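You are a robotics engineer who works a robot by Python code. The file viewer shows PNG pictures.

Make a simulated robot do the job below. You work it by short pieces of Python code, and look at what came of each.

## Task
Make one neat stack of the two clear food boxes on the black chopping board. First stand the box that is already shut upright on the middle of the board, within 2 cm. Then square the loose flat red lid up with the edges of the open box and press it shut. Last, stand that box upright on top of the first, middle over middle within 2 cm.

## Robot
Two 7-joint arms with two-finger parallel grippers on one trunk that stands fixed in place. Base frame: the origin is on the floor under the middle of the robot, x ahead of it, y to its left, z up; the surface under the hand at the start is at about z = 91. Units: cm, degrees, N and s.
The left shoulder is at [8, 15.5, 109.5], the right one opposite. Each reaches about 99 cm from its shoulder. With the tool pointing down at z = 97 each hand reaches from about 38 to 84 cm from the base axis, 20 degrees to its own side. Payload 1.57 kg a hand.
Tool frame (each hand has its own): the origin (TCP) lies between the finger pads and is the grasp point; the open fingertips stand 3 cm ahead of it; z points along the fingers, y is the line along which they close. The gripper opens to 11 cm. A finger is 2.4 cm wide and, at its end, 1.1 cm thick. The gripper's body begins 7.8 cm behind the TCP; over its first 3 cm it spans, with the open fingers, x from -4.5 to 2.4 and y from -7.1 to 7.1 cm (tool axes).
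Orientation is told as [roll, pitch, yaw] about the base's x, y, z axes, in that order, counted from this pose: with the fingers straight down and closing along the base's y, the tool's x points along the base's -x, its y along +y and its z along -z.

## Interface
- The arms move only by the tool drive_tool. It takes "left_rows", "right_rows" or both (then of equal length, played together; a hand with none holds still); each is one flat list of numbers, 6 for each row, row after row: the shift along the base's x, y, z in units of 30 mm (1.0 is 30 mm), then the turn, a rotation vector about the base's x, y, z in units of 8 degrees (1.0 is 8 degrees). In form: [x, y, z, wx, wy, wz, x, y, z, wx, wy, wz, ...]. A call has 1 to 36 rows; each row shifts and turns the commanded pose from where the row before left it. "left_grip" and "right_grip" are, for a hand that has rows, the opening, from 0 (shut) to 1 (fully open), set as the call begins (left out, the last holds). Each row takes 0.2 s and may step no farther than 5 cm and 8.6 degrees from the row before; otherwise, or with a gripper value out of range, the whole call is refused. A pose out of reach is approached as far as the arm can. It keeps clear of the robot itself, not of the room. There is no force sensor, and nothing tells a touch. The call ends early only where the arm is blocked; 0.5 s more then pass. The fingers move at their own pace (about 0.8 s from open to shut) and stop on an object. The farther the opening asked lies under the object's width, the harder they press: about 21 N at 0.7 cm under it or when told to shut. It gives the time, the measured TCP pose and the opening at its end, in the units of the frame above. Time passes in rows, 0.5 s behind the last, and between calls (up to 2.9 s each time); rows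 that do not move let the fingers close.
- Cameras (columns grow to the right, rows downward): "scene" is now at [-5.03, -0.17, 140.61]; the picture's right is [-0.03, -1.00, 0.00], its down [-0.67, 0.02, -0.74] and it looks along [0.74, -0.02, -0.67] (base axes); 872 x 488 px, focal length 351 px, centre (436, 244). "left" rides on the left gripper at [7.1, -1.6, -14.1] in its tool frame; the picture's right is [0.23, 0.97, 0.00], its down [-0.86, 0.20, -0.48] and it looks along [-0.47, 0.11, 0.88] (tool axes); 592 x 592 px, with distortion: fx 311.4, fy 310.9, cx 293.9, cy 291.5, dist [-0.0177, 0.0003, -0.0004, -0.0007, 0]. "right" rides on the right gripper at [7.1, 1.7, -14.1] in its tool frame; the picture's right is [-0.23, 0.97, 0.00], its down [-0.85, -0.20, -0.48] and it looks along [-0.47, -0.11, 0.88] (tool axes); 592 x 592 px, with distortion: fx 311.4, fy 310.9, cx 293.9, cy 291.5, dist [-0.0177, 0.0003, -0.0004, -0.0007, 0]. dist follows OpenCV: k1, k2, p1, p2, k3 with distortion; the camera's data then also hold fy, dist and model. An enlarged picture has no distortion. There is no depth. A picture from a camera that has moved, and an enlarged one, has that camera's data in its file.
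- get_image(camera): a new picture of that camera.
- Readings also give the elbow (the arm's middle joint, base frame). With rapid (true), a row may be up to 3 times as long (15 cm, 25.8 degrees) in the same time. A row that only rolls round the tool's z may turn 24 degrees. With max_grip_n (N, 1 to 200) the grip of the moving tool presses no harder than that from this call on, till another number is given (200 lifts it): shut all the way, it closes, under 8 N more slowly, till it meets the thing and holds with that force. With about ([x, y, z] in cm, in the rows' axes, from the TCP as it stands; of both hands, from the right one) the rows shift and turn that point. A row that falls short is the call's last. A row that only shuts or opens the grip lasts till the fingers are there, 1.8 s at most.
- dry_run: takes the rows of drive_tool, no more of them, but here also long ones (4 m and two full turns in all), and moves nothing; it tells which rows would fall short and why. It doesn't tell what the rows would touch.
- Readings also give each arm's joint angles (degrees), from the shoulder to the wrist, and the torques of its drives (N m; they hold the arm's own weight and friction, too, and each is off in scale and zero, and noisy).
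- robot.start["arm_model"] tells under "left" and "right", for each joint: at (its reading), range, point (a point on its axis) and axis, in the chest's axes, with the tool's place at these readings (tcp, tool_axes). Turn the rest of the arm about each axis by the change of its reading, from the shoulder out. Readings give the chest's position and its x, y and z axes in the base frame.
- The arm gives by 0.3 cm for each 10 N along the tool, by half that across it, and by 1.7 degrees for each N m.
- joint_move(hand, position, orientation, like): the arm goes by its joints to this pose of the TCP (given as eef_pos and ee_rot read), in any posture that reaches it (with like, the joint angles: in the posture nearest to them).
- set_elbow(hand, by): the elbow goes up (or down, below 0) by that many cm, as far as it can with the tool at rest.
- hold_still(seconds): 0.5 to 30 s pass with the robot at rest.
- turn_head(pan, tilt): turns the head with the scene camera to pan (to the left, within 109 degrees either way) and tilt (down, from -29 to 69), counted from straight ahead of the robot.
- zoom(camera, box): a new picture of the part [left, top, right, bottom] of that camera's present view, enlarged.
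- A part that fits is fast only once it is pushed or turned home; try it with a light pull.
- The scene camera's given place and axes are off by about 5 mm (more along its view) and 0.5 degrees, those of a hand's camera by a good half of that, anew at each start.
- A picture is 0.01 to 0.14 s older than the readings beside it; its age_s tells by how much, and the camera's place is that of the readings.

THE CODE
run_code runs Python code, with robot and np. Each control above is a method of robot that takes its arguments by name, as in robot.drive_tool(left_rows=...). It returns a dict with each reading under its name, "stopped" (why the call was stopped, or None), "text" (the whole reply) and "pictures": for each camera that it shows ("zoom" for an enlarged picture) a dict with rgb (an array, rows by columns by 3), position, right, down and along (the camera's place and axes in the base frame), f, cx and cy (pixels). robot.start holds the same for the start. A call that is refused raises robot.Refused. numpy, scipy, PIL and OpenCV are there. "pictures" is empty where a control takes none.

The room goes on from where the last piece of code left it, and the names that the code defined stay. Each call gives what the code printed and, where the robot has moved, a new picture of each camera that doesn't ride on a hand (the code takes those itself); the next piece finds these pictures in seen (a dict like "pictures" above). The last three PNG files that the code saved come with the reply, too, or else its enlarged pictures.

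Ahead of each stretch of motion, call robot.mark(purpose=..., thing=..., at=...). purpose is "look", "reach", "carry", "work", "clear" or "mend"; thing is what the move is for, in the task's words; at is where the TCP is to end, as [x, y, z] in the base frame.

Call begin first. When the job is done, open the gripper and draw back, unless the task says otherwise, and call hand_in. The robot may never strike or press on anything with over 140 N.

Request:
begin()

```text
The code runs in /workdir/runs/start0.
time: 0.0
left_eef_pos: [44.66, 37.74, 117.55]
left_ee_rot: [0.0, 0.0, 0.1]
left_width: 10.99
left_joint angles: [24.1, 2.0, -0.6, 100.2, -8.6, 74.1, -22.6]
left_joint torques: [-1.6, -13.54, 0.66, -8.57, 0.01, 0.08, -0.02]
left_elbow: [12.84, 23.82, 147.64]
right_eef_pos: [49.16, -14.27, 116.89]
right_ee_rot: [0.1, 0.1, 0.0]
right_width: 11.0
right_joint angles: [-8.2, 5.0, 0.6, 103.8, -9.6, 72.8, 11.7]
right_joint torques: [-1.37, -10.96, 0.78, -8.44, 0.06, -0.03, -0.25]
right_elbow: [15.18, -20.77, 148.02]
chest position: [8.22, 0.12, 109.51]
chest axes: [[1.0, 0.0004, -0.0025], [-0.0004, 1.0, -0.0004], [0.0025, 0.0004, 1.0]]
head pan, tilt: [-1.5, 41.9]
at 0 s; pictures: scene
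```

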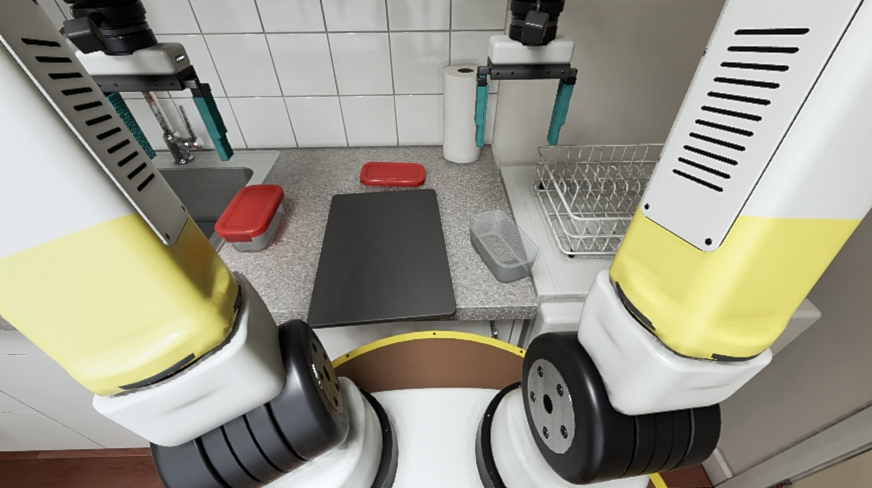

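```python
from PIL import Image
import json
print(robot.start.keys())
print({k:v for k,v in robot.start['pictures']['scene'].items() if k!='rgb'})
def save(p,name): Image.fromarray(p['rgb']).save(name)
P={}
for c in ['left','right']:
    r=robot.get_image(camera=c); P[c+'0']=r['pictures'][c]; save(P[c+'0'],c+'0.png')
    print({k:v for k,v in P[c+'0'].items() if k!='rgb'})
r=robot.zoom(camera='scene',box=[200,130,560,340]); P['z0']=r['pictures']['zoom']; save(P['z0'],'z0.png')
print({k:v for k,v in P['z0'].items() if k!='rgb'}, P['z0']['rgb'].shape)
print(robot.start['arm_model'])
```

```text
dict_keys(['stopped', 'text', 'time', 'left_eef_pos', 'left_ee_rot', 'left_width', 'left_joint angles', 'left_joint torques', 'left_elbow', 'right_eef_pos', 'right_ee_rot', 'right_width', 'right_joint angles', 'right_joint torques', 'right_elbow', 'chest position', 'chest axes', 'head pan, tilt', 'pictures', 'arm_model'])
{'position': array([ -5.03,  -0.17, 140.61]), 'right': array([-2.610e-02, -9.997e-01,  5.000e-04]), 'down': array([-0.6698,  0.0171, -0.7424]), 'along': array([ 0.7421, -0.0197, -0.67  ]), 'f': 351.0, 'cx': 436.0, 'cy': 244.0, 'age_s': 0.028}
{'position': array([ 37.67,  36.18, 131.51]), 'right': array([-2.277e-01,  9.737e-01,  9.000e-04]), 'down': array([0.8555, 0.1995, 0.478 ]), 'along': array([ 0.4652,  0.1096, -0.8784]), 'f': 311.4, 'cx': 293.9, 'cy': 291.5, 'fy': 310.9, 'dist': array([-0.0177,  0.0003, -0.0004, -0.0007,  0.    ]), 'model': 'radial', 'age_s': 0.046}
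{'position': array([ 42.15, -12.65, 130.93]), 'right': array([ 2.272e-01,  9.738e-01, -2.000e-04]), 'down': array([ 0.855 , -0.1994,  0.4787]), 'along': array([ 0.4662, -0.1089, -0.878 ]), 'f': 311.4, 'cx': 293.9, 'cy': 291.5, 'fy': 310.9, 'dist': array([-0.0177,  0.0003, -0.0004, -0.0007,  0.    ]), 'model': 'radial', 'age_s': 0.046}
{'position': array([ -5.03,  -0.17, 140.61]), 'right': array([-2.610e-02, -9.997e-01,  5.000e-04]), 'down': array([-0.6698,  0.0171, -0.7424]), 'along': array([ 0.7421, -0.0197, -0.67  ]), 'f': 815.6, 'cx': 566.1, 'cy': 264.9, 'age_s': 0.028} (488, 872, 3)
{'left': {'at': [24.14, 1.96, -0.56, 100.16, -8.59, 74.1, -22.58], 'range': [[-129.0, 129.0], [-84.0, 118.0], [-147.0, 147.0], [2.0, 147.0], [-164.0, 164.0], [-115.0, 115.0], [-172.0, 172.0]], 'point': [[-0.23, 13.07, -14.77], [-0.27, 15.46, 0.04], [0.07, 17.49, 11.62], [4.36, 23.79, 38.27], [14.98, 28.84, 38.94], [36.01, 37.59, 32.55], [36.03, 37.6, 25.55]], 'axis': [[-0.0024, 0.1589, 0.9873], [-0.4085, 0.901, -0.146], [-0.0289, -0.1726, -0.9846], [-0.4174, 0.8971, -0.1451], [-0.8889, -0.37, 0.2701], [-0.3846, 0.9231, -0.0012], [-0.0041, -0.0004, 1.0]], 'slides': [False, False, False, False, False, False, False], 'tcp': [36.11, 37.6, 8.25], 'tool_axes': [[-1.0, -0.0007, -0.0041], [-0.0007, 1.0, 0.0004], [0.0041, 0.0004, -1.0]]}, 'right': {'at': [-8.18, 5.0, 0.58, 103.81, -9.55, 72.75, 11.69], 'range': [[-129.0, 129.0], [-84.0, 118.0], [-147.0, 147.0], [2.0, 147.0], [-164.0, 164.0], [-115.0, 115.0], [-172.0, 172.0]], 'point': [[-0.23, -13.15, -14.78], [-0.27, -15.54, 0.03], [0.72, -17.27, 11.62], [6.81, -20.67, 38.45], [18.45, -18.91, 38.83], [40.59, -14.32, 31.9], [40.62, -14.32, 24.9]], 'axis': [[0.0024, 0.1597, -0.9872], [-0.1427, 0.9771, 0.1577], [0.0838, -0.1469, 0.9856], [-0.1527, 0.9755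, 0.1583], [0.9362, 0.1941, -0.2929], [-0.2031, 0.9792, -0.0004], [0.0038, 0.0004, -1.0]], 'slides': [False, False, False, False, False, False, False], 'tcp': [40.69, -14.31, 7.6], 'tool_axes': [[-1.0, -0.0004, -0.0038], [-0.0004, 1.0, 0.0004], [0.0038, 0.0004, -1.0]]}}
at 0 s; pictures: left0.png, right0.png, z0.png
```

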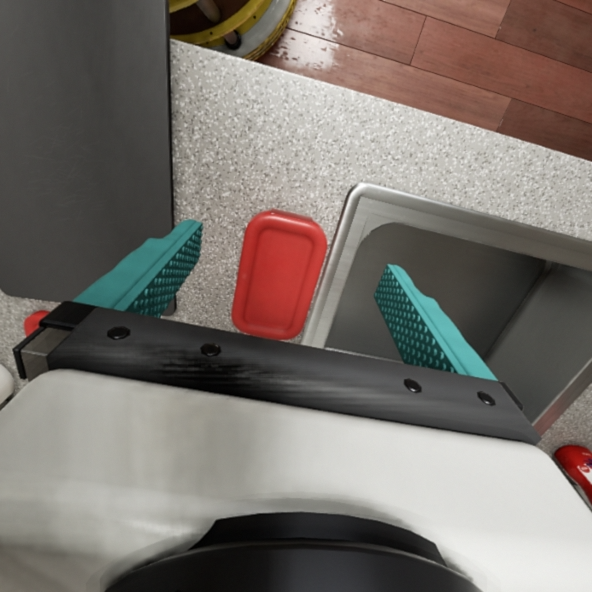

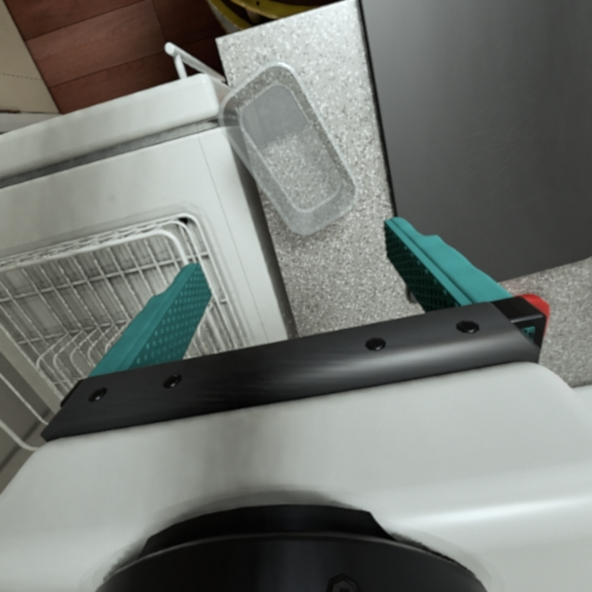

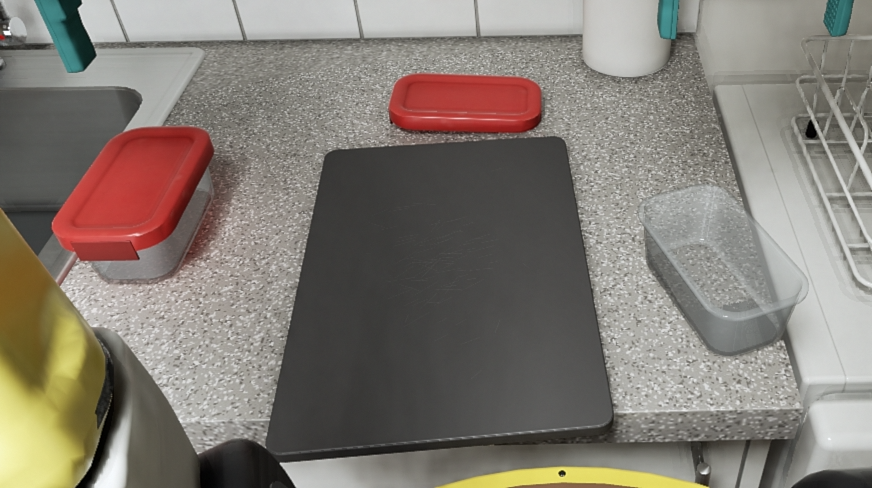

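```python
def zoom(cam,box,name):
    r=robot.zoom(camera=cam,box=box); p=r['pictures']['zoom']; P[name]=p; save(p,name+'.png'); print(name,p['rgb'].shape,p['f'],p['cx'],p['cy']); return p
zoom('scene',[195,175,335,255],'zA')
zoom('scene',[330,140,470,220],'zL')
zoom('scene',[430,203,575,285],'zB')
```

```text
zA (488, 872, 3) 2140.9 1479.1 420.9
zL (488, 872, 3) 2140.9 655.6 634.4
zB (488, 872, 3) 2088.7 40.2 244.0
at 0 s; pictures: zA.png, zL.png, zB.png
```

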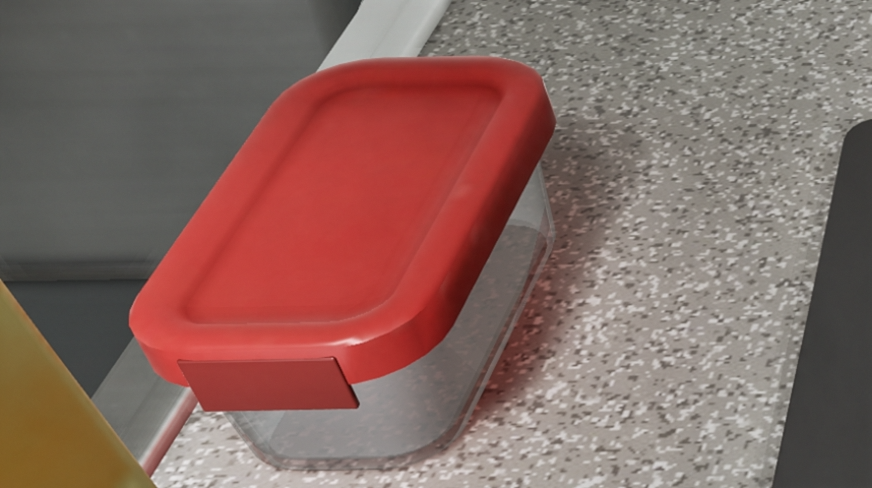

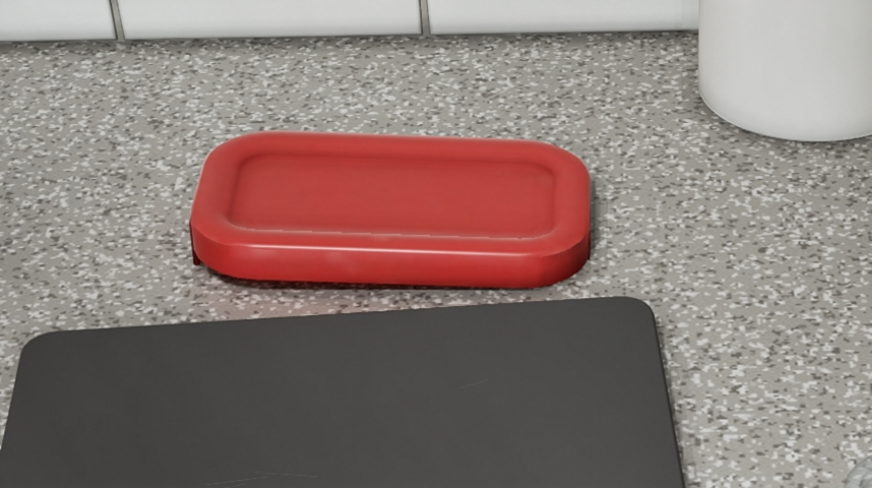

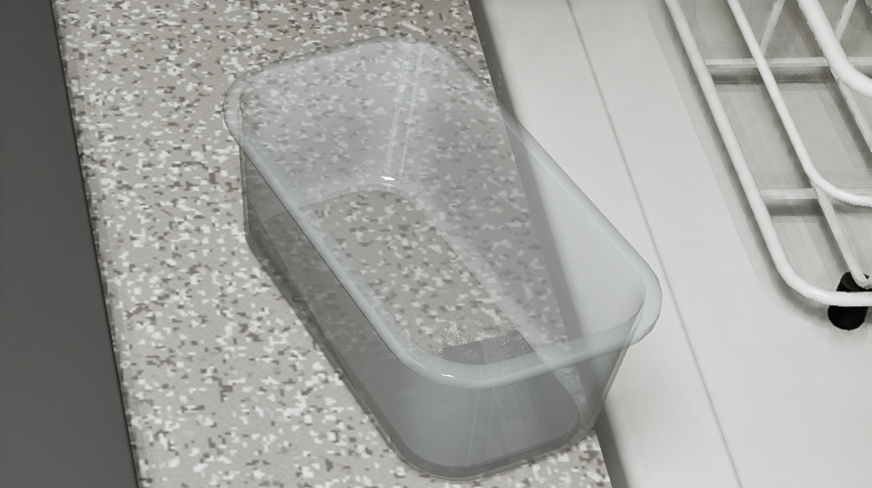

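```python
zoom('left',[200,190,360,350],'zlA')
zoom('right',[190,50,390,250],'zrB')
zoom('scene',[270,175,510,335],'zBoard')
```

```text
zlA (592, 592, 3) 1147.1 347.2 375.5
zrB (592, 592, 3) 907.1 306.8 713.0
zBoard (488, 872, 3) 1070.5 576.3 210.4
at 0 s; pictures: zlA.png, zrB.png, zBoard.png
```

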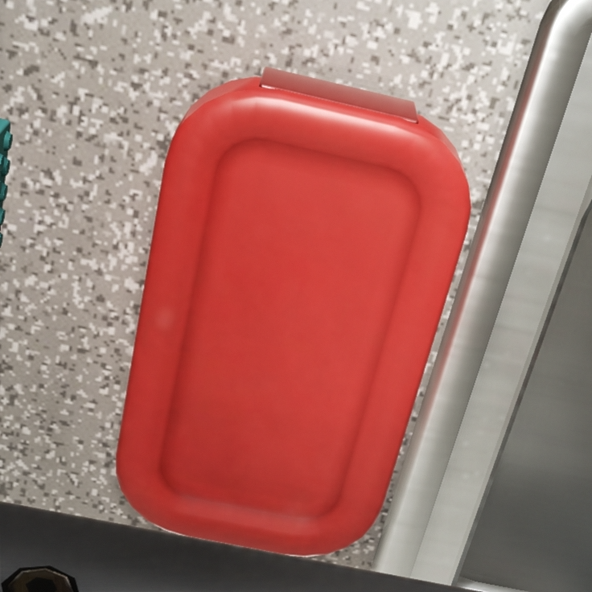

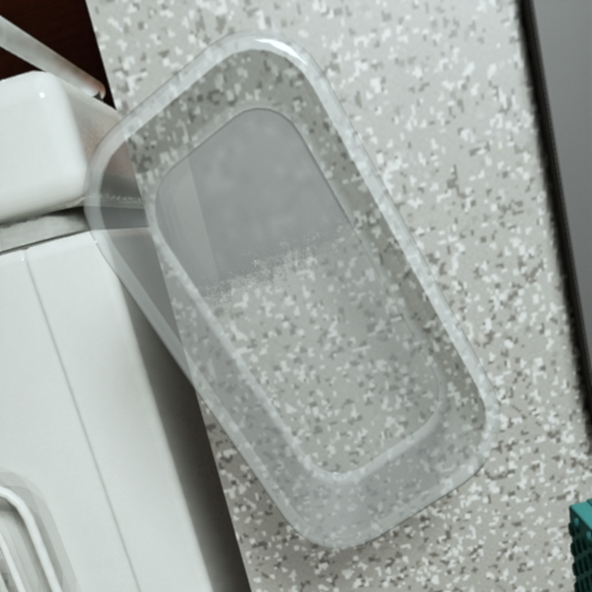

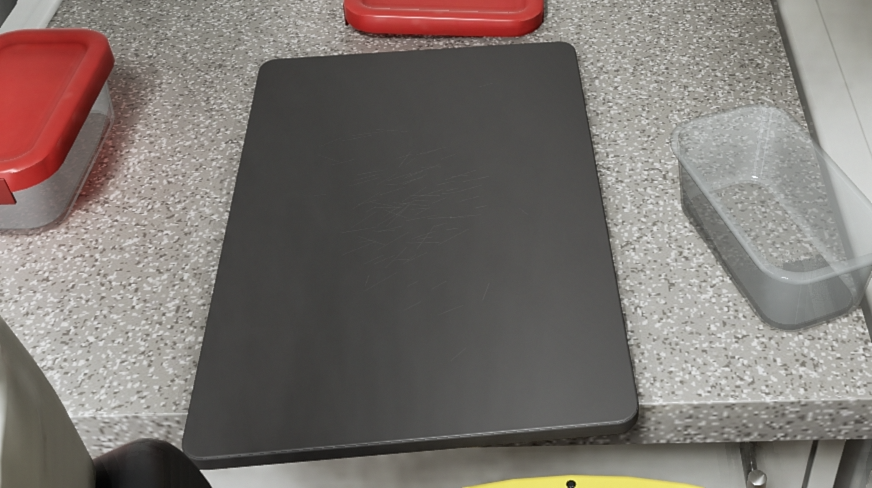

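```python
import cv2
from scipy.optimize import least_squares
from scipy.spatial.transform import Rotation as Rot
np.set_printoptions(precision=2,suppress=True)
def ray(p,u,v):
    fx=p['f']; fy=p.get('fy',fx)
    if p.get('dist') is not None and np.any(p['dist']):
        K=np.array([[fx,0,p['cx']],[0,fy,p['cy']],[0,0,1]])
        x,y=cv2.undistortPoints(np.array([[[u,v]]],float),K,np.array(p['dist']))[0,0]
    else: x=(u-p['cx'])/fx; y=(v-p['cy'])/fy
    d=p['along']+x*p['right']+y*p['down']; return np.array(p['position']),d/np.linalg.norm(d)
def onz(p,u,v,z):
    o,d=ray(p,u,v); return o+d*(z-o[2])/d[2]
def proj(p,X):
    X=np.atleast_2d(X)-p['position']; z=X@p['along']; x=X@p['right']/z; y=X@p['down']/z
    if p.get('dist') is not None and np.any(p['dist']):
        k1,k2,p1,p2,k3=p['dist']; r2=x*x+y*y; s=1+k1*r2+k2*r2*r2
        x,y=x*s+2*p1*x*y+p2*(r2+2*x*x), y*s+p1*(r2+2*y*y)+2*p2*x*y
    return np.stack([p['f']*x+p['cx'],p.get('fy',p['f'])*y+p['cy']],1)
def tri(*obs):
    A=np.zeros((3,3));b=np.zeros(3);R=[]
    for p,u,v in obs:
        o,d=ray(p,u,v); M=np.eye(3)-np.outer(d,d); A+=M;b+=M@o;R.append((o,M))
    X=np.linalg.solve(A,b); return X,[round(float(np.linalg.norm(M@(X-o))),2) for o,M in R]
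print('tab top corners', tri((P['zA'],334,357),(P['zlA'],261,85)), tri((P['zA'],179,361),(P['zlA'],417,121)))
print('tab bottom corners', tri((P['zA'],358,406),(P['zlA'],264,68)), tri((P['zA'],204,410),(P['zlA'],414,103)))
for z in (91,92,92.5):
    print(z,'board',[onz(P['zBoard'],u,v,z) for u,v in [(260,60),(576,41),(639,417),(180,459)]])
print('counter corner', tri((P['z0'],803,408),(P['right0'],217,39)))
print('B rim', [onz(P['zrB'],u,v,97) for u,v in [(270,35),(88,190),(325,548),(498,430)]])
print('B rim', [onz(P['zB'],u,v,97) for u,v in [(440,386),(660,310),(420,40),(225,100)]])
print('lid',[onz(P['zL'],u,v,92.7) for u,v in [(192,215),(225,135),(585,150),(588,240)]])
```

```text
tab top corners (array([47.4 , 35.26, 96.41]), [0.57, 0.57]) (array([47.38, 40.17, 96.42]), [0.59, 0.59])
tab bottom corners (array([47.38, 35.22, 94.35]), [0.57, 0.57]) (array([47.37, 40.19, 94.35]), [0.58, 0.58])
91 board [array([68.96, 23.79, 91.  ]), array([71.12, -2.16, 91.  ]), array([32.26, -4.74, 91.  ]), array([30.07, 20.69, 91.  ])]
92 board [array([67.47, 23.31, 92.  ]), array([69.58, -2.12, 92.  ]), array([31.51, -4.65, 92.  ]), array([29.37, 20.27, 92.  ])]
92.5 board [array([66.72, 23.07, 92.5 ]), array([68.82, -2.1 , 92.5 ]), array([31.13, -4.6 , 92.5 ]), array([29.01, 20.06, 92.5 ])]
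counter corner (array([ 32.96, -18.78,  91.37]), [0.28, 0.28])
B rim [array([ 37.15, -12.63,  97.  ]), array([ 39.75, -19.38,  97.  ]), array([ 53.23, -14.52,  97.  ]), array([50.32, -7.41, 97.  ])]
B rim [array([ 36.84, -12.88,  97.  ]), array([ 39.83, -20.03,  97.  ]), array([ 53.57, -15.  ,  97.  ]), array([50.36, -7.88, 97.  ])]
lid [array([75.23, 17.49, 92.7 ]), array([82.09, 16.93, 92.7 ]), array([80.33,  0.73, 92.7 ]), array([72.8 ,  0.61, 92.7 ])]
at 0 s; pictures: none, as the robot has not moved
```

```python
def rect(p,z,x0,x1,y0,y1,s=20):
    # top view: up = +x, left = +y
    H=int((x1-x0)*s);W=int((y1-y0)*s)
    xs=x1-(np.arange(H)+.5)/s; ys=y1-(np.arange(W)+.5)/s
    X=np.stack([np.repeat(xs,W),np.tile(ys,H),np.full(H*W,z)],1)
    uv=proj(p,X).reshape(H,W,2).astype(np.float32)
    return cv2.remap(p['rgb'],uv[...,0],uv[...,1],cv2.INTER_CUBIC)
import io,contextlib
def qzoom(cam,box,name=None):
    p=robot.zoom(camera=cam,box=[int(b) for b in box])['pictures']['zoom']
    if name: P[name]=p
    return p
qzoom('scene',[215,200,360,282],'sL1'); qzoom('scene',[420,235,565,320],'sR1'); qzoom('scene',[215,250,360,332],'sL2')
qzoom('left',[150,30,400,280],'lc'); qzoom('right',[200,0,440,240],'rc')
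a=rect(P['sL1'],91,36,62,18,44); b=rect(P['lc'],91,36,62,18,44)
Image.fromarray(np.hstack([a,b])).save('cmpL.png')
a=rect(P['sR1'],91,28,54,-24,2); b=rect(P['rc'],91,28,54,-24,2)
Image.fromarray(np.hstack([a,b])).save('cmpR.png')
a=rect(P['z0'],91,25,100,-25,45,10); Image.fromarray(a).save('top.png')
```

```text
at 0 s; pictures: cmpL.png, cmpR.png, top.png
```

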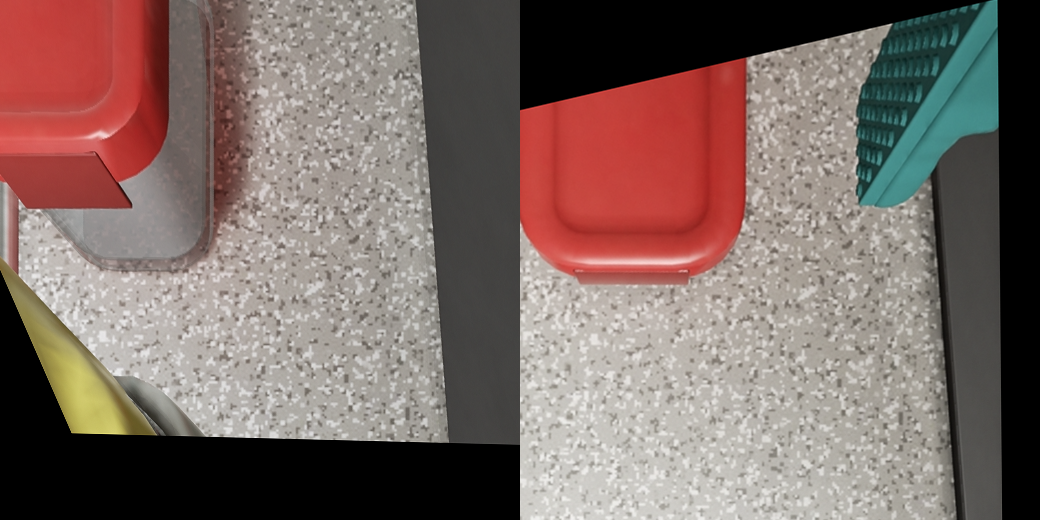

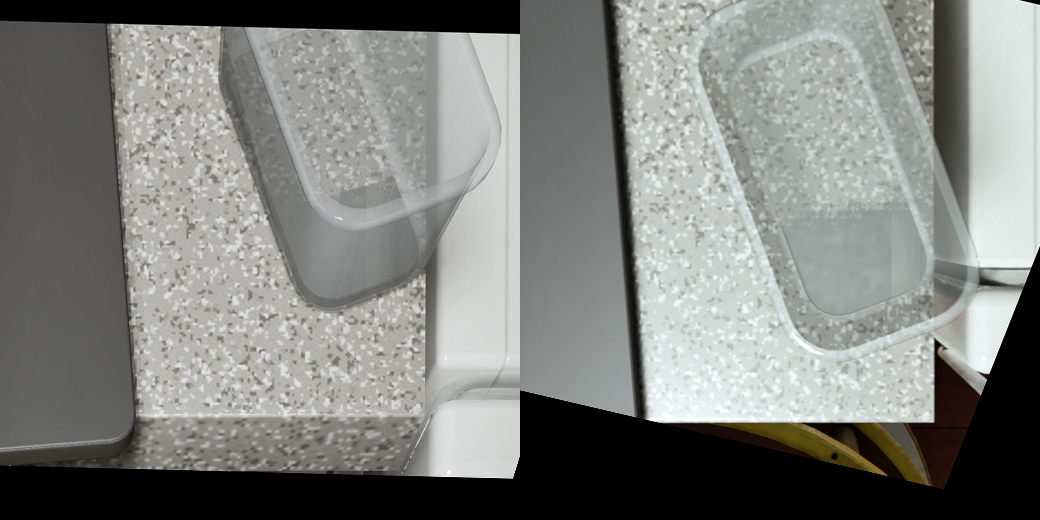

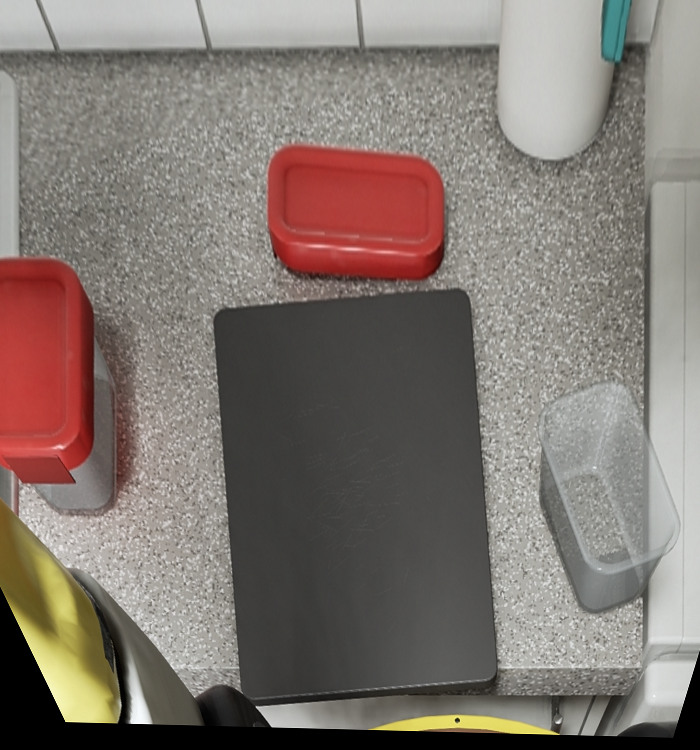

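```python
CAL={c:np.zeros(6) for c in ['scene','left','right']}
def cor(p,cam,e=None):
    e=CAL[cam] if e is None else e
    R=np.stack([p['right'],p['down'],p['along']],1); U,_,Vt=np.linalg.svd(R); R=U@Vt
    R2=R@Rot.from_rotvec(np.radians(e[3:])).as_matrix()
    q=dict(p); q['position']=np.array(p['position'])+R@e[:3]; q['right'],q['down'],q['along']=R2.T
    return q
def hp(a):
    g=cv2.cvtColor(a,cv2.COLOR_RGB2GRAY).astype(np.float32)
    return cv2.GaussianBlur(g,(0,0),1.5)-cv2.GaussianBlur(g,(0,0),8)
def match(pa,ca,pb,cb,box,z=91,s=20,half=24,srch=36,step=24,thr=.6):
    x0,x1,y0,y1=box; qa=cor(pa,ca); qb=cor(pb,cb)
    A=rect(qa,z,*box,s);B=rect(qb,z,*box,s); a=hp(A);b=hp(B); out=[]
    def ok(I):
        f=I.reshape(-1,3).astype(float); return f.min()>25 and (f.max(1)-f.min(1)).max()<60
    for i in range(half+srch,a.shape[0]-half-srch,step):
        for j in range(half+srch,a.shape[1]-half-srch,step):
            t=a[i-half:i+half,j-half:j+half]
            if t.std()<3 or not ok(A[i-half:i+half,j-half:j+half]): continue
            m=cv2.matchTemplate(b[i-half-srch:i+half+srch,j-half-srch:j+half+srch],t,cv2.TM_CCOEFF_NORMED)
            k,l=np.unravel_index(m.argmax(),m.shape)
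            if m[k,l]<thr or min(k,l)==0 or max(k,l)==2*srch: continue
            m2=m.copy(); m2[max(0,k-6):k+7,max(0,l-6):l+7]=0
            if m2.max()>0.7*m[k,l]: continue
            dk=.5*(m[k-1,l]-m[k+1,l])/(m[k-1,l]-2*m[k,l]+m[k+1,l]); dl=.5*(m[k,l-1]-m[k,l+1])/(m[k,l-1]-2*m[k,l]+m[k,l+1])
            Xa=[x1-i/s,y1-j/s,z]; Xb=[x1-(i+k+dk-srch)/s,y1-(j+l+dl-srch)/s,z]
            out.append(np.r_[proj(qa,Xa)[0],proj(qb,Xb)[0]])
    return np.array(out).reshape(-1,4)
def onzs(p,uv,z):
    uv=np.asarray(uv,float).reshape(-1,2); fx=p['f']; fy=p.get('fy',fx)
    if p.get('dist') is not None and np.any(p['dist']):
        K=np.array([[fx,0,p['cx']],[0,fy,p['cy']],[0,0,1]]); xy=cv2.undistortPoints(uv[:,None,:].copy(),K,np.array(p['dist']))[:,0]
    else: xy=(uv-[p['cx'],p['cy']])/[fx,fy]
    d=p['along']+xy[:,:1]*p['right']+xy[:,1:]*p['down']; o=p['position']
    return o+d*((z-o[2])/d[:,2:])
M=[]
def addm(na,ca,nb,cb,box,**k):
    m=match(P[na],ca,P[nb],cb,box,**k)
    if len(m):
        d=onzs(cor(P[na],ca),m[:,:2],91)-onzs(cor(P[nb],cb),m[:,2:],91); print(na,nb,len(m),np.median(d,0),d.std(0)); M.append((na,ca,nb,cb,m))
    else: print(na,nb,'none')
qzoom('left',[120,190,280,350],'lc2'); qzoom('right',[260,190,430,360],'rc2'); qzoom('scene',[230,145,375,227],'sL0'); qzoom('scene',[420,160,565,242],'sR0')
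addm('sL1','scene','lc','left',(36,64,18,44)); addm('sL2','scene','lc','left',(30,54,18,44)); addm('sL1','scene','lc2','left',(48,76,18,40)); addm('sL0','scene','lc2','left',(52,76,18,40))
addm('sR1','scene','rc','right',(29,56,-24,2)); addm('sR0','scene','rc2','right',(48,76,-24,2))
ZC=91.
def solve(verbose=True):
    global ZC
    cams=['scene','left','right']; sig={'scene':[.35,.35,.6,.35,.35,.35],'left':[.2,.2,.3,.2,.2,.2],'right':[.2,.2,.3,.2,.2,.2]}
    def res(v):
        E={c:v[6*i:6*i+6] for i,c in enumerate(cams)}; z=v[18]; r=[]
        for na,ca,nb,cb,m in M:
            d=onzs(cor(P[na],ca,E[ca]),m[:,:2],z)-onzs(cor(P[nb],cb,E[cb]),m[:,2:],z)
            r.append(d[:,:2].ravel()/0.04/np.sqrt(max(1,len(m)/8)))
        for c in cams: r.append(E[c]/sig[c])
        r.append([(z-91)/.6]); return np.concatenate(r)
    s=least_squares(res,np.r_[[*CAL['scene'],*CAL['left'],*CAL['right'],ZC]],loss='soft_l1',f_scale=2)
    for i,c in enumerate(cams): CAL[c]=s.x[6*i:6*i+6]
    ZC=s.x[18]; cov=np.linalg.inv(s.jac.T@s.jac); print(CAL,ZC,np.sqrt(np.diag(cov)))
    for na,ca,nb,cb,m in M:
        d=onzs(cor(P[na],ca),m[:,:2],ZC)-onzs(cor(P[nb],cb),m[:,2:],ZC); print(na,nb,len(m),d.mean(0)[:2],d.std(0)[:2])
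solve()
```

```text
sL1 lc 108 [ 0.24 -1.35  0.  ] [0.04 0.02 0.  ]
sL2 lc 104 [ 0.21 -1.36  0.  ] [0.03 0.02 0.  ]
sL1 lc2 56 [ 0.29 -1.34  0.  ] [0.04 0.01 0.  ]
sL0 lc2 45 [ 0.33 -1.34  0.  ] [0.15 0.07 0.  ]
sR1 rc 79 [ 0.42 -0.54  0.  ] [0.05 0.05 0.  ]
sR0 rc2 168 [ 0.63 -0.68  0.  ] [0.06 0.05 0.  ]
{'scene': array([-0.23,  0.13, -0.41, -0.25, -0.41,  0.2 ]), 'left': array([-0.13, -0.03, -0.09, -0.01, -0.06, -0.14]), 'right': array([0.08, 0.07, 0.02, 0.02, 0.01, 0.15])} 90.64974076615233 [0.2  0.2  0.29 0.08 0.12 0.1  0.2  0.16 0.2  0.14 0.17 0.14 0.18 0.17
 0.2  0.14 0.17 0.14 0.28]
sL1 lc 108 [0. 0.] [0.01 0.01]
sL2 lc 104 [0. 0.] [0.01 0.  ]
sL1 lc2 56 [-0. -0.] [0.   0.01]
sL0 lc2 45 [0.02 0.01] [0.13 0.07]
sR1 rc 79 [0. 0.] [0.01 0.01]
sR0 rc2 168 [-0. -0.] [0.01 0.01]
at 0 s; pictures: 017_zoom.png, 018_zoom.png, 019_zoom.png
```

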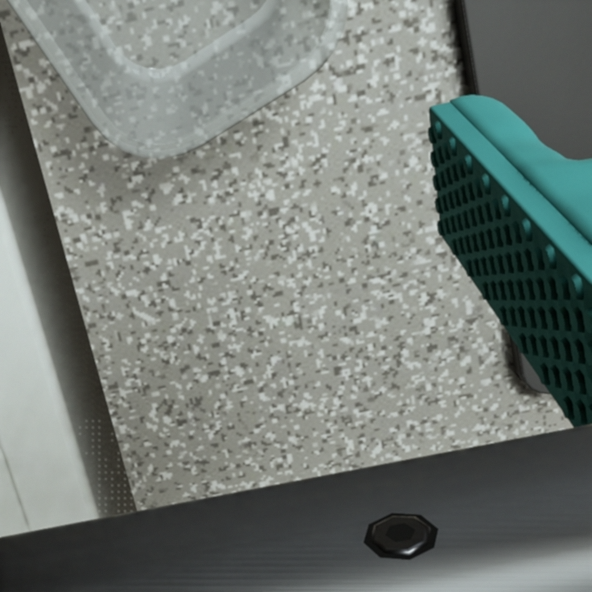

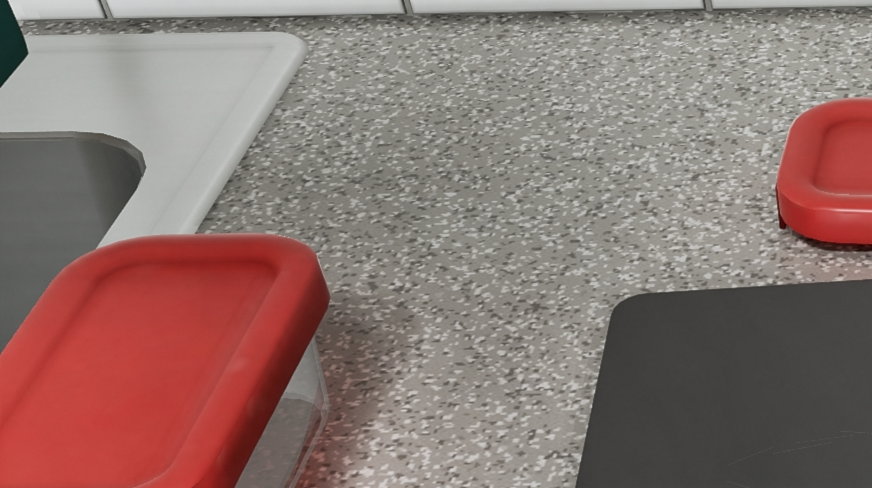

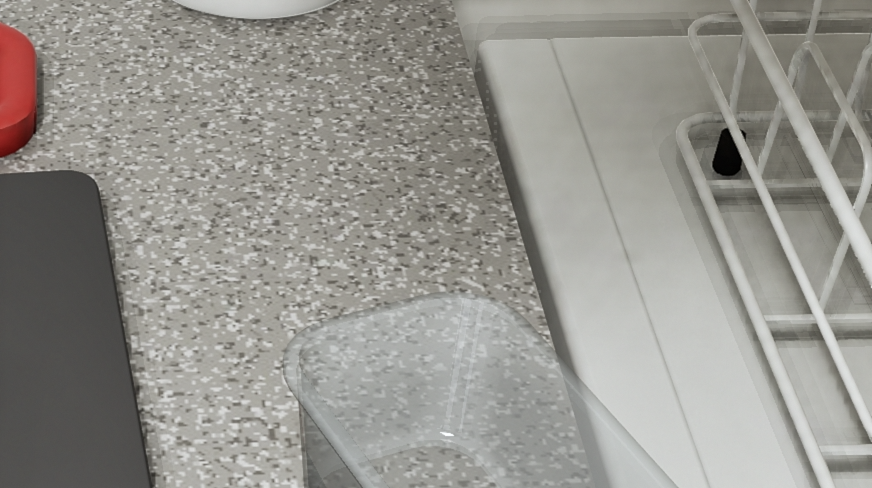

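```python
from scipy.spatial import ConvexHull
def C(n,cam): return cor(P[n],cam)
print('tab top corners', tri((C('zA','scene'),334,357),(C('zlA','left'),261,85)), tri((C('zA','scene'),179,361),(C('zlA','left'),417,121)))
print('tab bottom corners', tri((C('zA','scene'),358,406),(C('zlA','left'),264,68)), tri((C('zA','scene'),204,410),(C('zlA','left'),414,103)))
def rr(L,W,r,n=14):
    pts=[]
    for k,(sx,sy) in enumerate([(1,1),(-1,1),(-1,-1),(1,-1)]):
        a=np.linspace(k*np.pi/2,(k+1)*np.pi/2,n); pts.append(np.c_[sx*(L/2-r)+r*np.cos(a),sy*(W/2-r)+r*np.sin(a)])
    return np.vstack(pts)
def lidpts(sh):
    L,W,r,h,f=sh; out=[]   # origin: middle of top; z up
    b=rr(L,W,r); out.append(np.c_[b,np.full(len(b),-h)])
    for a in np.linspace(0,np.pi/2,6):
        o=f*(1-np.cos(a)); b=rr(L-2*o,W-2*o,r-o); out.append(np.c_[b,np.full(len(b),-f+f*np.sin(a))])
    return np.vstack(out)
def pose(X,v): return Rot.from_euler('xyz',v[3:6],degrees=True).apply(X)+v[:3]
def hulld(uv,q):
    e=ConvexHull(uv).equations; return (q@e[:,:2].T+e[:,2]).max(1)
def redmask(rgb):
    f=cv2.GaussianBlur(rgb.astype(np.float32),(0,0),.8); s=(f[...,0]-f[...,1:].mean(2))/(f[...,0]+12)
    m=(s>0.36).astype(np.uint8); n,l,st,_=cv2.connectedComponentsWithStats(m); return (l==1+st[1:,4].argmax()).astype(np.uint8)
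def contour(rgb,excl=(),step=4):
    m=redmask(rgb); c=max(cv2.findContours(m,cv2.RETR_EXTERNAL,cv2.CHAIN_APPROX_NONE)[0],key=len)[::step,0].astype(float)
    H,W=m.shape; k=(c[:,0]>2)&(c[:,1]>2)&(c[:,0]<W-3)&(c[:,1]<H-3)
    for x0,y0,x1,y1 in excl: k&=~((c[:,0]>=x0)&(c[:,0]<=x1)&(c[:,1]>=y0)&(c[:,1]<=y1))
    return c[k]+.5
def draw(p,X,pts=None,hull=True,col=(0,255,0),im=None):
    im=p['rgb'].copy() if im is None else im; uv=proj(p,X)-.5
    if hull: uv=uv[ConvexHull(uv).vertices]
    cv2.polylines(im,[np.round(uv*16).astype(np.int32)],True,col,1,cv2.LINE_AA,4)
    if pts is not None:
        for u,v in pts: cv2.circle(im,(int(u),int(v)),1,(0,0,255),-1)
    return im
cA=contour(P['zA']['rgb'],[(175,375,365,420),(440,340,600,488)]); clA=contour(P['zlA']['rgb'],[(255,50,425,125),(140,520,340,592)]); cL=contour(P['zL']['rgb'],[(180,215,205,275),(180,262,330,300)])
def res(v):
    sh=v[:5]; X=lidpts(sh); a=np.r_[v[5:8],0,0,v[8]]
    return np.r_[hulld(proj(C('zA','scene'),pose(X,a)),cA),hulld(proj(C('zlA','left'),pose(X,a)),clA)]
s=least_squares(res,[16,9,2.3,1.5,.5,55.5,37.7,96.8,0],loss='soft_l1'); print(s.x,np.abs(s.fun).mean()); SH=s.x[:5]; A0=np.r_[s.x[5:8],0,0,s.x[8]]
def res(v): return hulld(proj(C('zL','scene'),pose(lidpts(SH),v)),cL)
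s=least_squares(res,[78,9,92.6,0,0,-95],loss='soft_l1'); print(s.x,np.abs(s.fun).mean()); L0=s.x
Image.fromarray(draw(C('zA','scene'),pose(lidpts(SH),A0),cA)).save('f1.png')
Image.fromarray(draw(C('zlA','left'),pose(lidpts(SH),A0),clA)).save('f2.png')
Image.fromarray(draw(C('zL','scene'),pose(lidpts(SH),L0),cL)).save('f3.png')
```

```text
tab top corners (array([46.9 , 35.46, 96.87]), [0.03, 0.03]) (array([46.9 , 40.35, 96.84]), [0.03, 0.03])
tab bottom corners (array([46.89, 35.43, 94.81]), [0.02, 0.02]) (array([46.88, 40.37, 94.78]), [0.01, 0.01])
[16.81  9.68  2.94  1.5  -0.02 55.34 37.92 97.15 -0.13] 0.34846276269877996
[ 76.28   9.81  92.48   0.6    3.5  -89.25] 0.7308041656526375
at 0 s; pictures: f1.png, f2.png, f3.png
```

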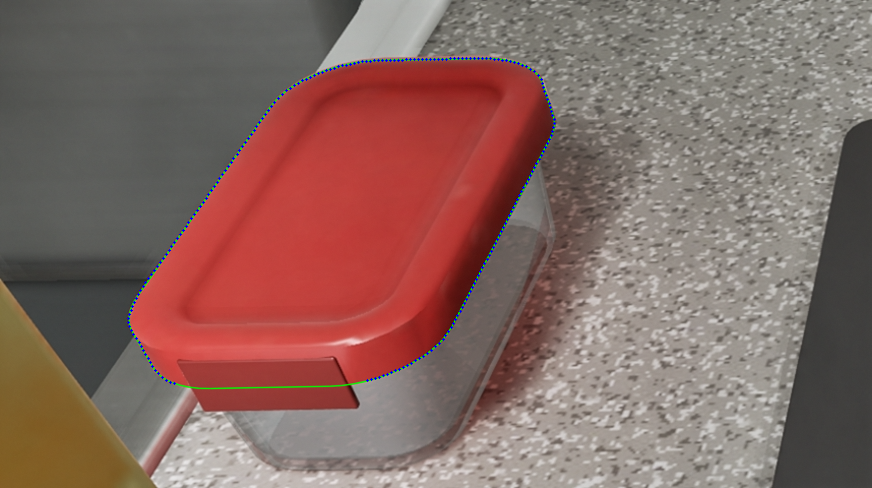

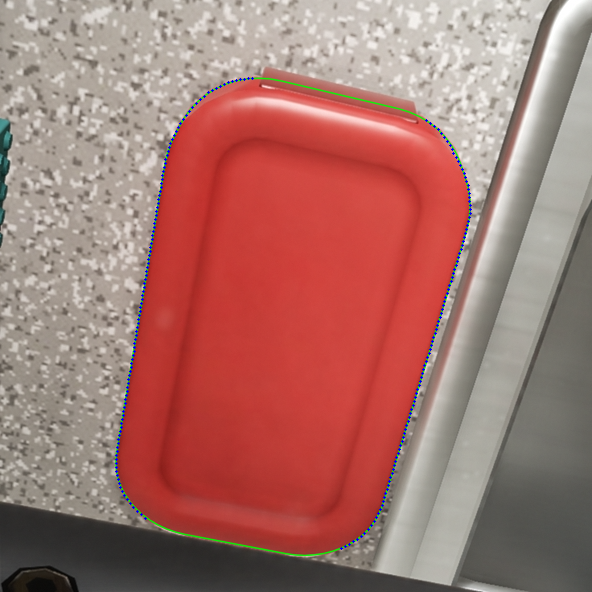

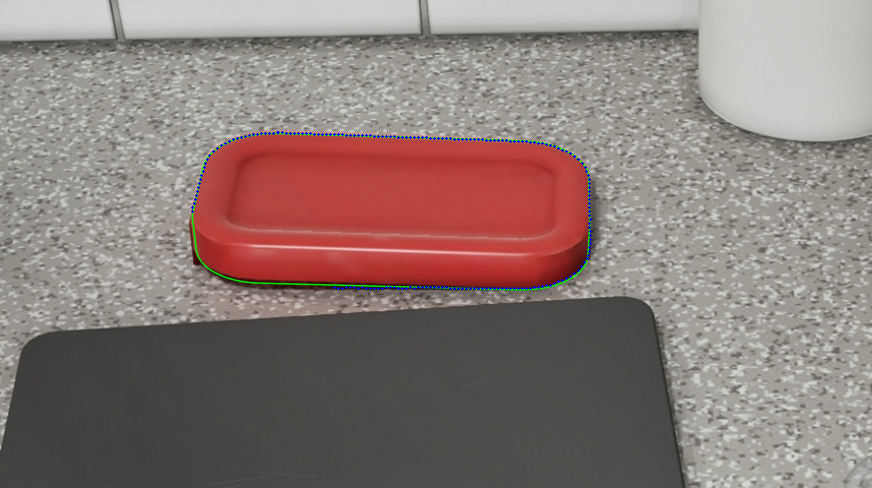

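```python
pB=np.array([(223,108),(228,90),(245,73),(300,57),(360,42),(400,38),(430,43),(455,60),(520,125),(600,212),(655,275),(662,300),(655,325),(635,341),(560,363),(480,385),(450,388),(415,378),(390,355),(300,225),(235,140)],float)
prB=np.array([(250,31),(280,36),(305,52),(325,78),(400,220),(490,385),(500,420),(492,455),(465,485),(370,538),(335,549),(305,538),(280,512),(190,378),(100,243),(85,205),(90,165),(110,133),(160,92),(220,43)],float)
def rim(sh):
    b=rr(*sh[:3]); return np.c_[b,np.zeros(len(b))]
def res(v):
    X=pose(rim(v[:3]),np.r_[v[3:6],0,0,v[6]])
    return np.r_[hulld(proj(C('zB','scene'),X),pB),hulld(proj(C('zrB','right'),X),prB)]
s=least_squares(res,[16,9,2.5,45,-13.5,96.7,20],loss='soft_l1'); print(s.x,np.abs(s.fun).mean()); RS=s.x[:3]; B0=np.r_[s.x[3:6],0,0,s.x[6]]
Image.fromarray(draw(C('zB','scene'),pose(rim(RS),B0))).save('f1.png')
Image.fromarray(draw(C('zrB','right'),pose(rim(RS),B0))).save('f2.png')
# board
p=qzoom('scene',[295,270,470,340],'zbf'); save(p,'f3.png')
for z in (91.6,92,92.4):
    q=np.array([onz(C('zBoard','scene'),u,v,z) for u,v in [(260,60),(576,41),(639,417),(180,459)]]); print(z,q.mean(0),q)
    print('  left edge by left cam',[onz(C('left0','left'),u,v,z) for u,v in [(166,20),(171,150)]],' right edge by right cam',[onz(C('right0','right'),u,v,z) for u,v in [(362,5),(396,200)]])
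```

```text
[ 16.29   9.02   2.49  45.36 -13.4   96.3   20.18] 1.6571309924082809
91.6 [49.3  10.07 91.6 ] [[67.47 24.34 91.6 ]
 [69.38 -1.3  91.6 ]
 [31.22 -3.97 91.6 ]
 [29.13 21.23 91.6 ]]
  left edge by left cam [array([31.59, 21.42, 91.6 ]), array([43.66, 22.55, 91.6 ])]  right edge by right cam [array([33.84, -3.77, 91.6 ]), array([53.39, -2.11, 91.6 ])]
92 [48.85  9.99 92.  ] [[66.88 24.14 92.  ]
 [68.77 -1.29 92.  ]
 [30.92 -3.94 92.  ]
 [28.85 21.06 92.  ]]
  left edge by left cam [array([31.65, 21.57, 92.  ]), array([43.6 , 22.69, 92.  ])]  right edge by right cam [array([33.93, -3.86, 92.  ]), array([53.28, -2.21, 92.  ])]
92.4 [48.41  9.91 92.4 ] [[66.29 23.95 92.4 ]
 [68.16 -1.28 92.4 ]
 [30.62 -3.9  92.4 ]
 [28.56 20.89 92.4 ]]
  left edge by left cam [array([31.71, 21.71, 92.4 ]), array([43.54, 22.82, 92.4 ])]  right edge by right cam [array([34.01, -3.95, 92.4 ]), array([53.17, -2.32, 92.4 ])]
at 0 s; pictures: f1.png, f2.png, f3.png
```

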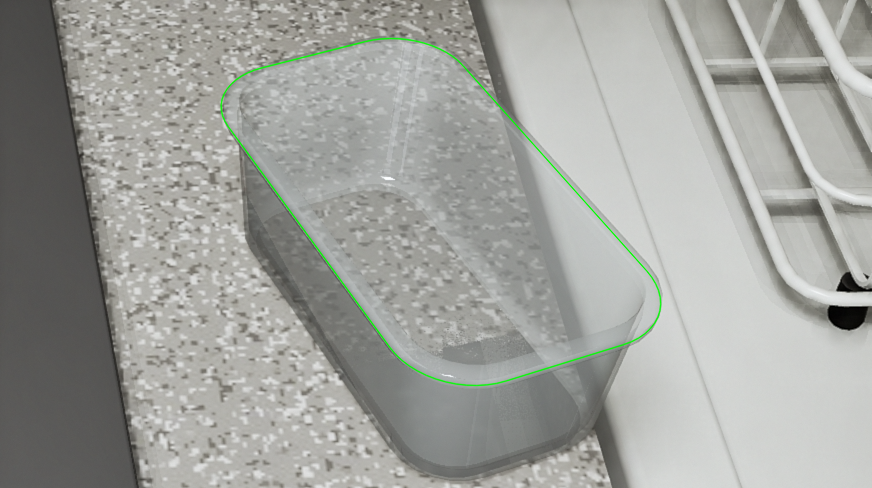

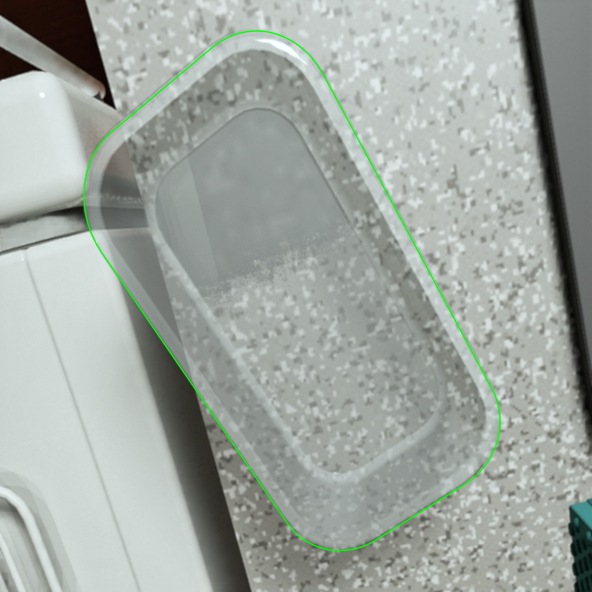

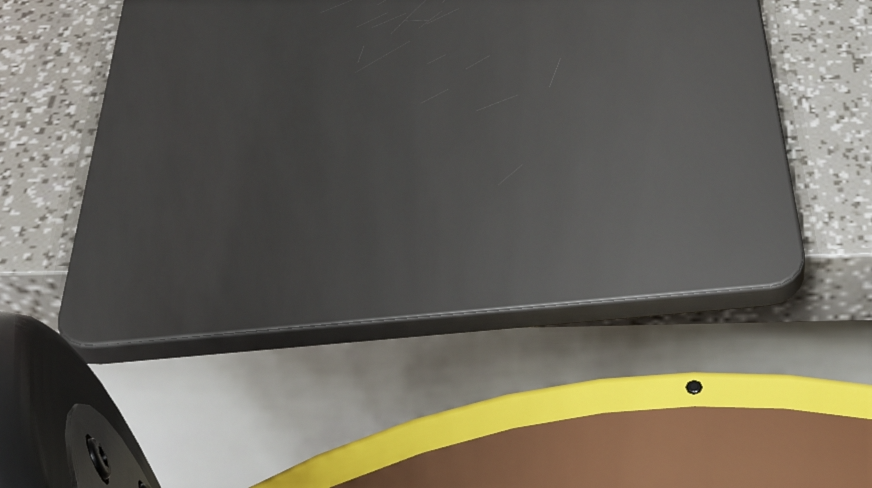

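```python
R0=Rot.from_matrix(np.diag([-1.,1,-1]))
def E(r,p,y): return Rot.from_euler('xyz',[r,p,y],degrees=True)
CMD={h:[np.array(robot.start[h+'_eef_pos'],float),E(*robot.start[h+'_ee_rot'])] for h in ('left','right')}
LAST=robot.start
def path(h,wps,v=3.0,w=6.5,blend=2.0,nmin=2,n=None,start=None):
    # wps: list of (pos, Rot); smooth path with eased speed; returns rows and the end pose
    p0,r0=start or CMD[h]; ps=[p0];rs=[r0]
    for p,r in wps: ps.append(np.array(p,float)); rs.append(r if r is not None else rs[-1])
    PP=[];RV=[]
    for i in range(len(ps)-1):
        d=(rs[i+1]*rs[i].inv()).as_rotvec(); k=max(2,int(max(np.linalg.norm(ps[i+1]-ps[i])/v,np.degrees(np.linalg.norm(d))/w)*60))
        for t in np.arange(k)/k:
            PP.append(ps[i]+t*(ps[i+1]-ps[i])); RV.append((Rot.from_rotvec(d*t)*rs[i]*r0.inv()).as_rotvec())
    PP.append(ps[-1]); RV.append((rs[-1]*r0.inv()).as_rotvec()); Q=np.c_[PP,RV]
    k=max(1,int(blend/v*60*2)); k=min(k,len(Q))
    Qp=np.vstack([np.repeat(Q[:1],k,0),Q,np.repeat(Q[-1:],k,0)]); 
    Qs=np.stack([np.convolve(Qp[:,j],np.ones(k)/k,'valid') for j in range(6)],1)
    N=n or max(nmin,int(np.ceil(len(Qs)/60))); idx=np.round(np.linspace(0,len(Qs)-1,N+1)).astype(int); S=Qs[idx]
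    rows=[]
    for a,b in zip(S[:-1],S[1:]):
        rows.append(np.r_[(b[:3]-a[:3])/3,np.degrees((Rot.from_rotvec(b[3:])*Rot.from_rotvec(a[3:]).inv()).as_rotvec())/8])
    return np.array(rows),[ps[-1],rs[-1]]
def chain(h,*segs):
    st=CMD[h]; out=[]
    for wps,k in segs:
        r,st=path(h,wps,start=st,**k); out.append(r)
    return np.vstack(out),st
def show(r,h):
    print('t',r['time'],'stopped',r['stopped'],h,r[h+'_eef_pos'],r[h+'_ee_rot'],'w',r[h+'_width'],'| cmd',CMD[h][0],CMD[h][1].as_euler('xyz',degrees=True)); print('   q',r[h+'_joint angles'],'tau',r[h+'_joint torques'],'elbow',r[h+'_elbow'])
def drive(h,rows,end,grip=None,**k):
    global LAST
    a={h+'_rows':[float(x) for x in np.ravel(rows)]}
    if grip is not None: a[h+'_grip']=float(grip)
    r=robot.drive_tool(**a,**k); CMD[h]=end; LAST=r; show(r,h)
    if r['stopped']: print(r['text'])
    return r
def go(h,wps,grip=None,force=None,**k):
    rows,end=path(h,wps,**k); return drive(h,rows,end,grip,**({'max_grip_n':force} if force else {}))
def grip(h,g,force=None): return drive(h,np.zeros((1,6)),CMD[h],g,**({'max_grip_n':force} if force else {}))
def dry(h,rows): print(len(rows),robot.dry_run(**{h+'_rows':[float(x) for x in np.ravel(rows)]})['text'])
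rows,_=path('left',[((55.34,37.92,104),E(0,0,0)),((55.34,37.92,96.3),None),((55.34,37.92,102),None),((49.1,10,102),E(0,0,4.4)),((49.1,10,97.5),None)]); dry('left',rows)
for yaw in (-89.25,90.75):
    R=E(3,0,0)*E(0,0,yaw)
    rows,_=path('right',[((76.3,9.6,106),R),((76.3,9.7,93.9),None)]); dry('right',rows)
    rows,_=path('left',[((76.3,9.6,106),R),((76.3,9.7,93.9),None)]); dry('left',rows)
```

```text
23 every row is in reach
20 right hand would fall short: row 15 (row 15: the arm is stretched; short by 0.6 cm and 1.0 degrees; another posture of the arm reaches the last pose)
21 every row is in reach
20 every row is in reach
21 every row is in reach
at 0 s; pictures: scene
```

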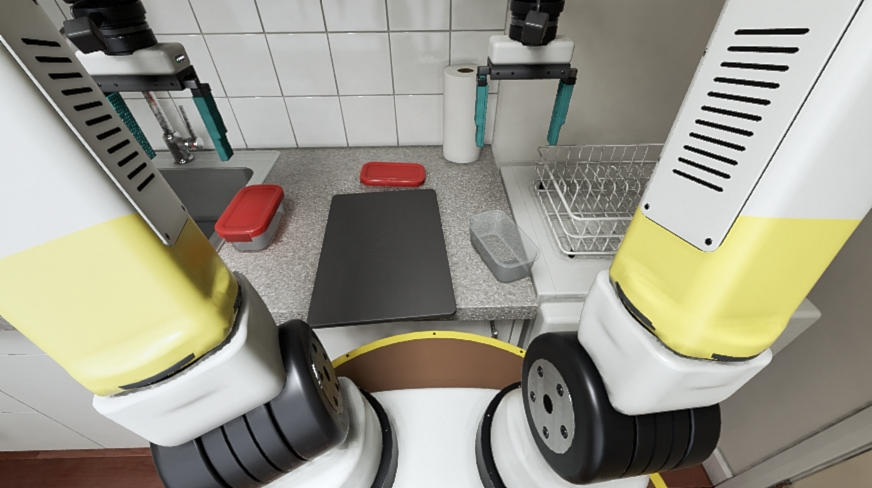

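```python
robot.mark(purpose='reach',thing='the shut food box',at=[55.3,37.9,96.3])
r=go('left',[((55.34,37.92,106),E(0,0,-0.1)),((55.34,37.92,102),None)],v=3.2,blend=2.5)
P['l1']=robot.get_image(camera='left')['pictures']['left']; save(P['l1'],'l1.png')
qzoom('left',[130,90,470,430],'l1z'); 
Image.fromarray(draw(C('l1z','left'),pose(lidpts(SH),A0))).save('f1.png')
qzoom('left',[20,0,300,280],'l1c')
qzoom('scene',[190,150,350,260],'s1'); save(P['s1'],'f2.png')
```

```text
t 2.6 stopped None left [55.28, 37.69, 102.01] [0.0, 0.1, 0.1] w 10.99 | cmd [ 55.34  37.92 102.  ] [ 0.   0.  -0.1]
   q [22.1, 22.9, -0.3, 97.6, -10.0, 56.4, -17.0] tau [-2.96, -20.0, 0.65, -7.61, 0.02, 0.14, -0.04] elbow [25.19, 27.99, 142.69]
at 3 s; pictures: scene, l1.png, f1.png, f2.png
```

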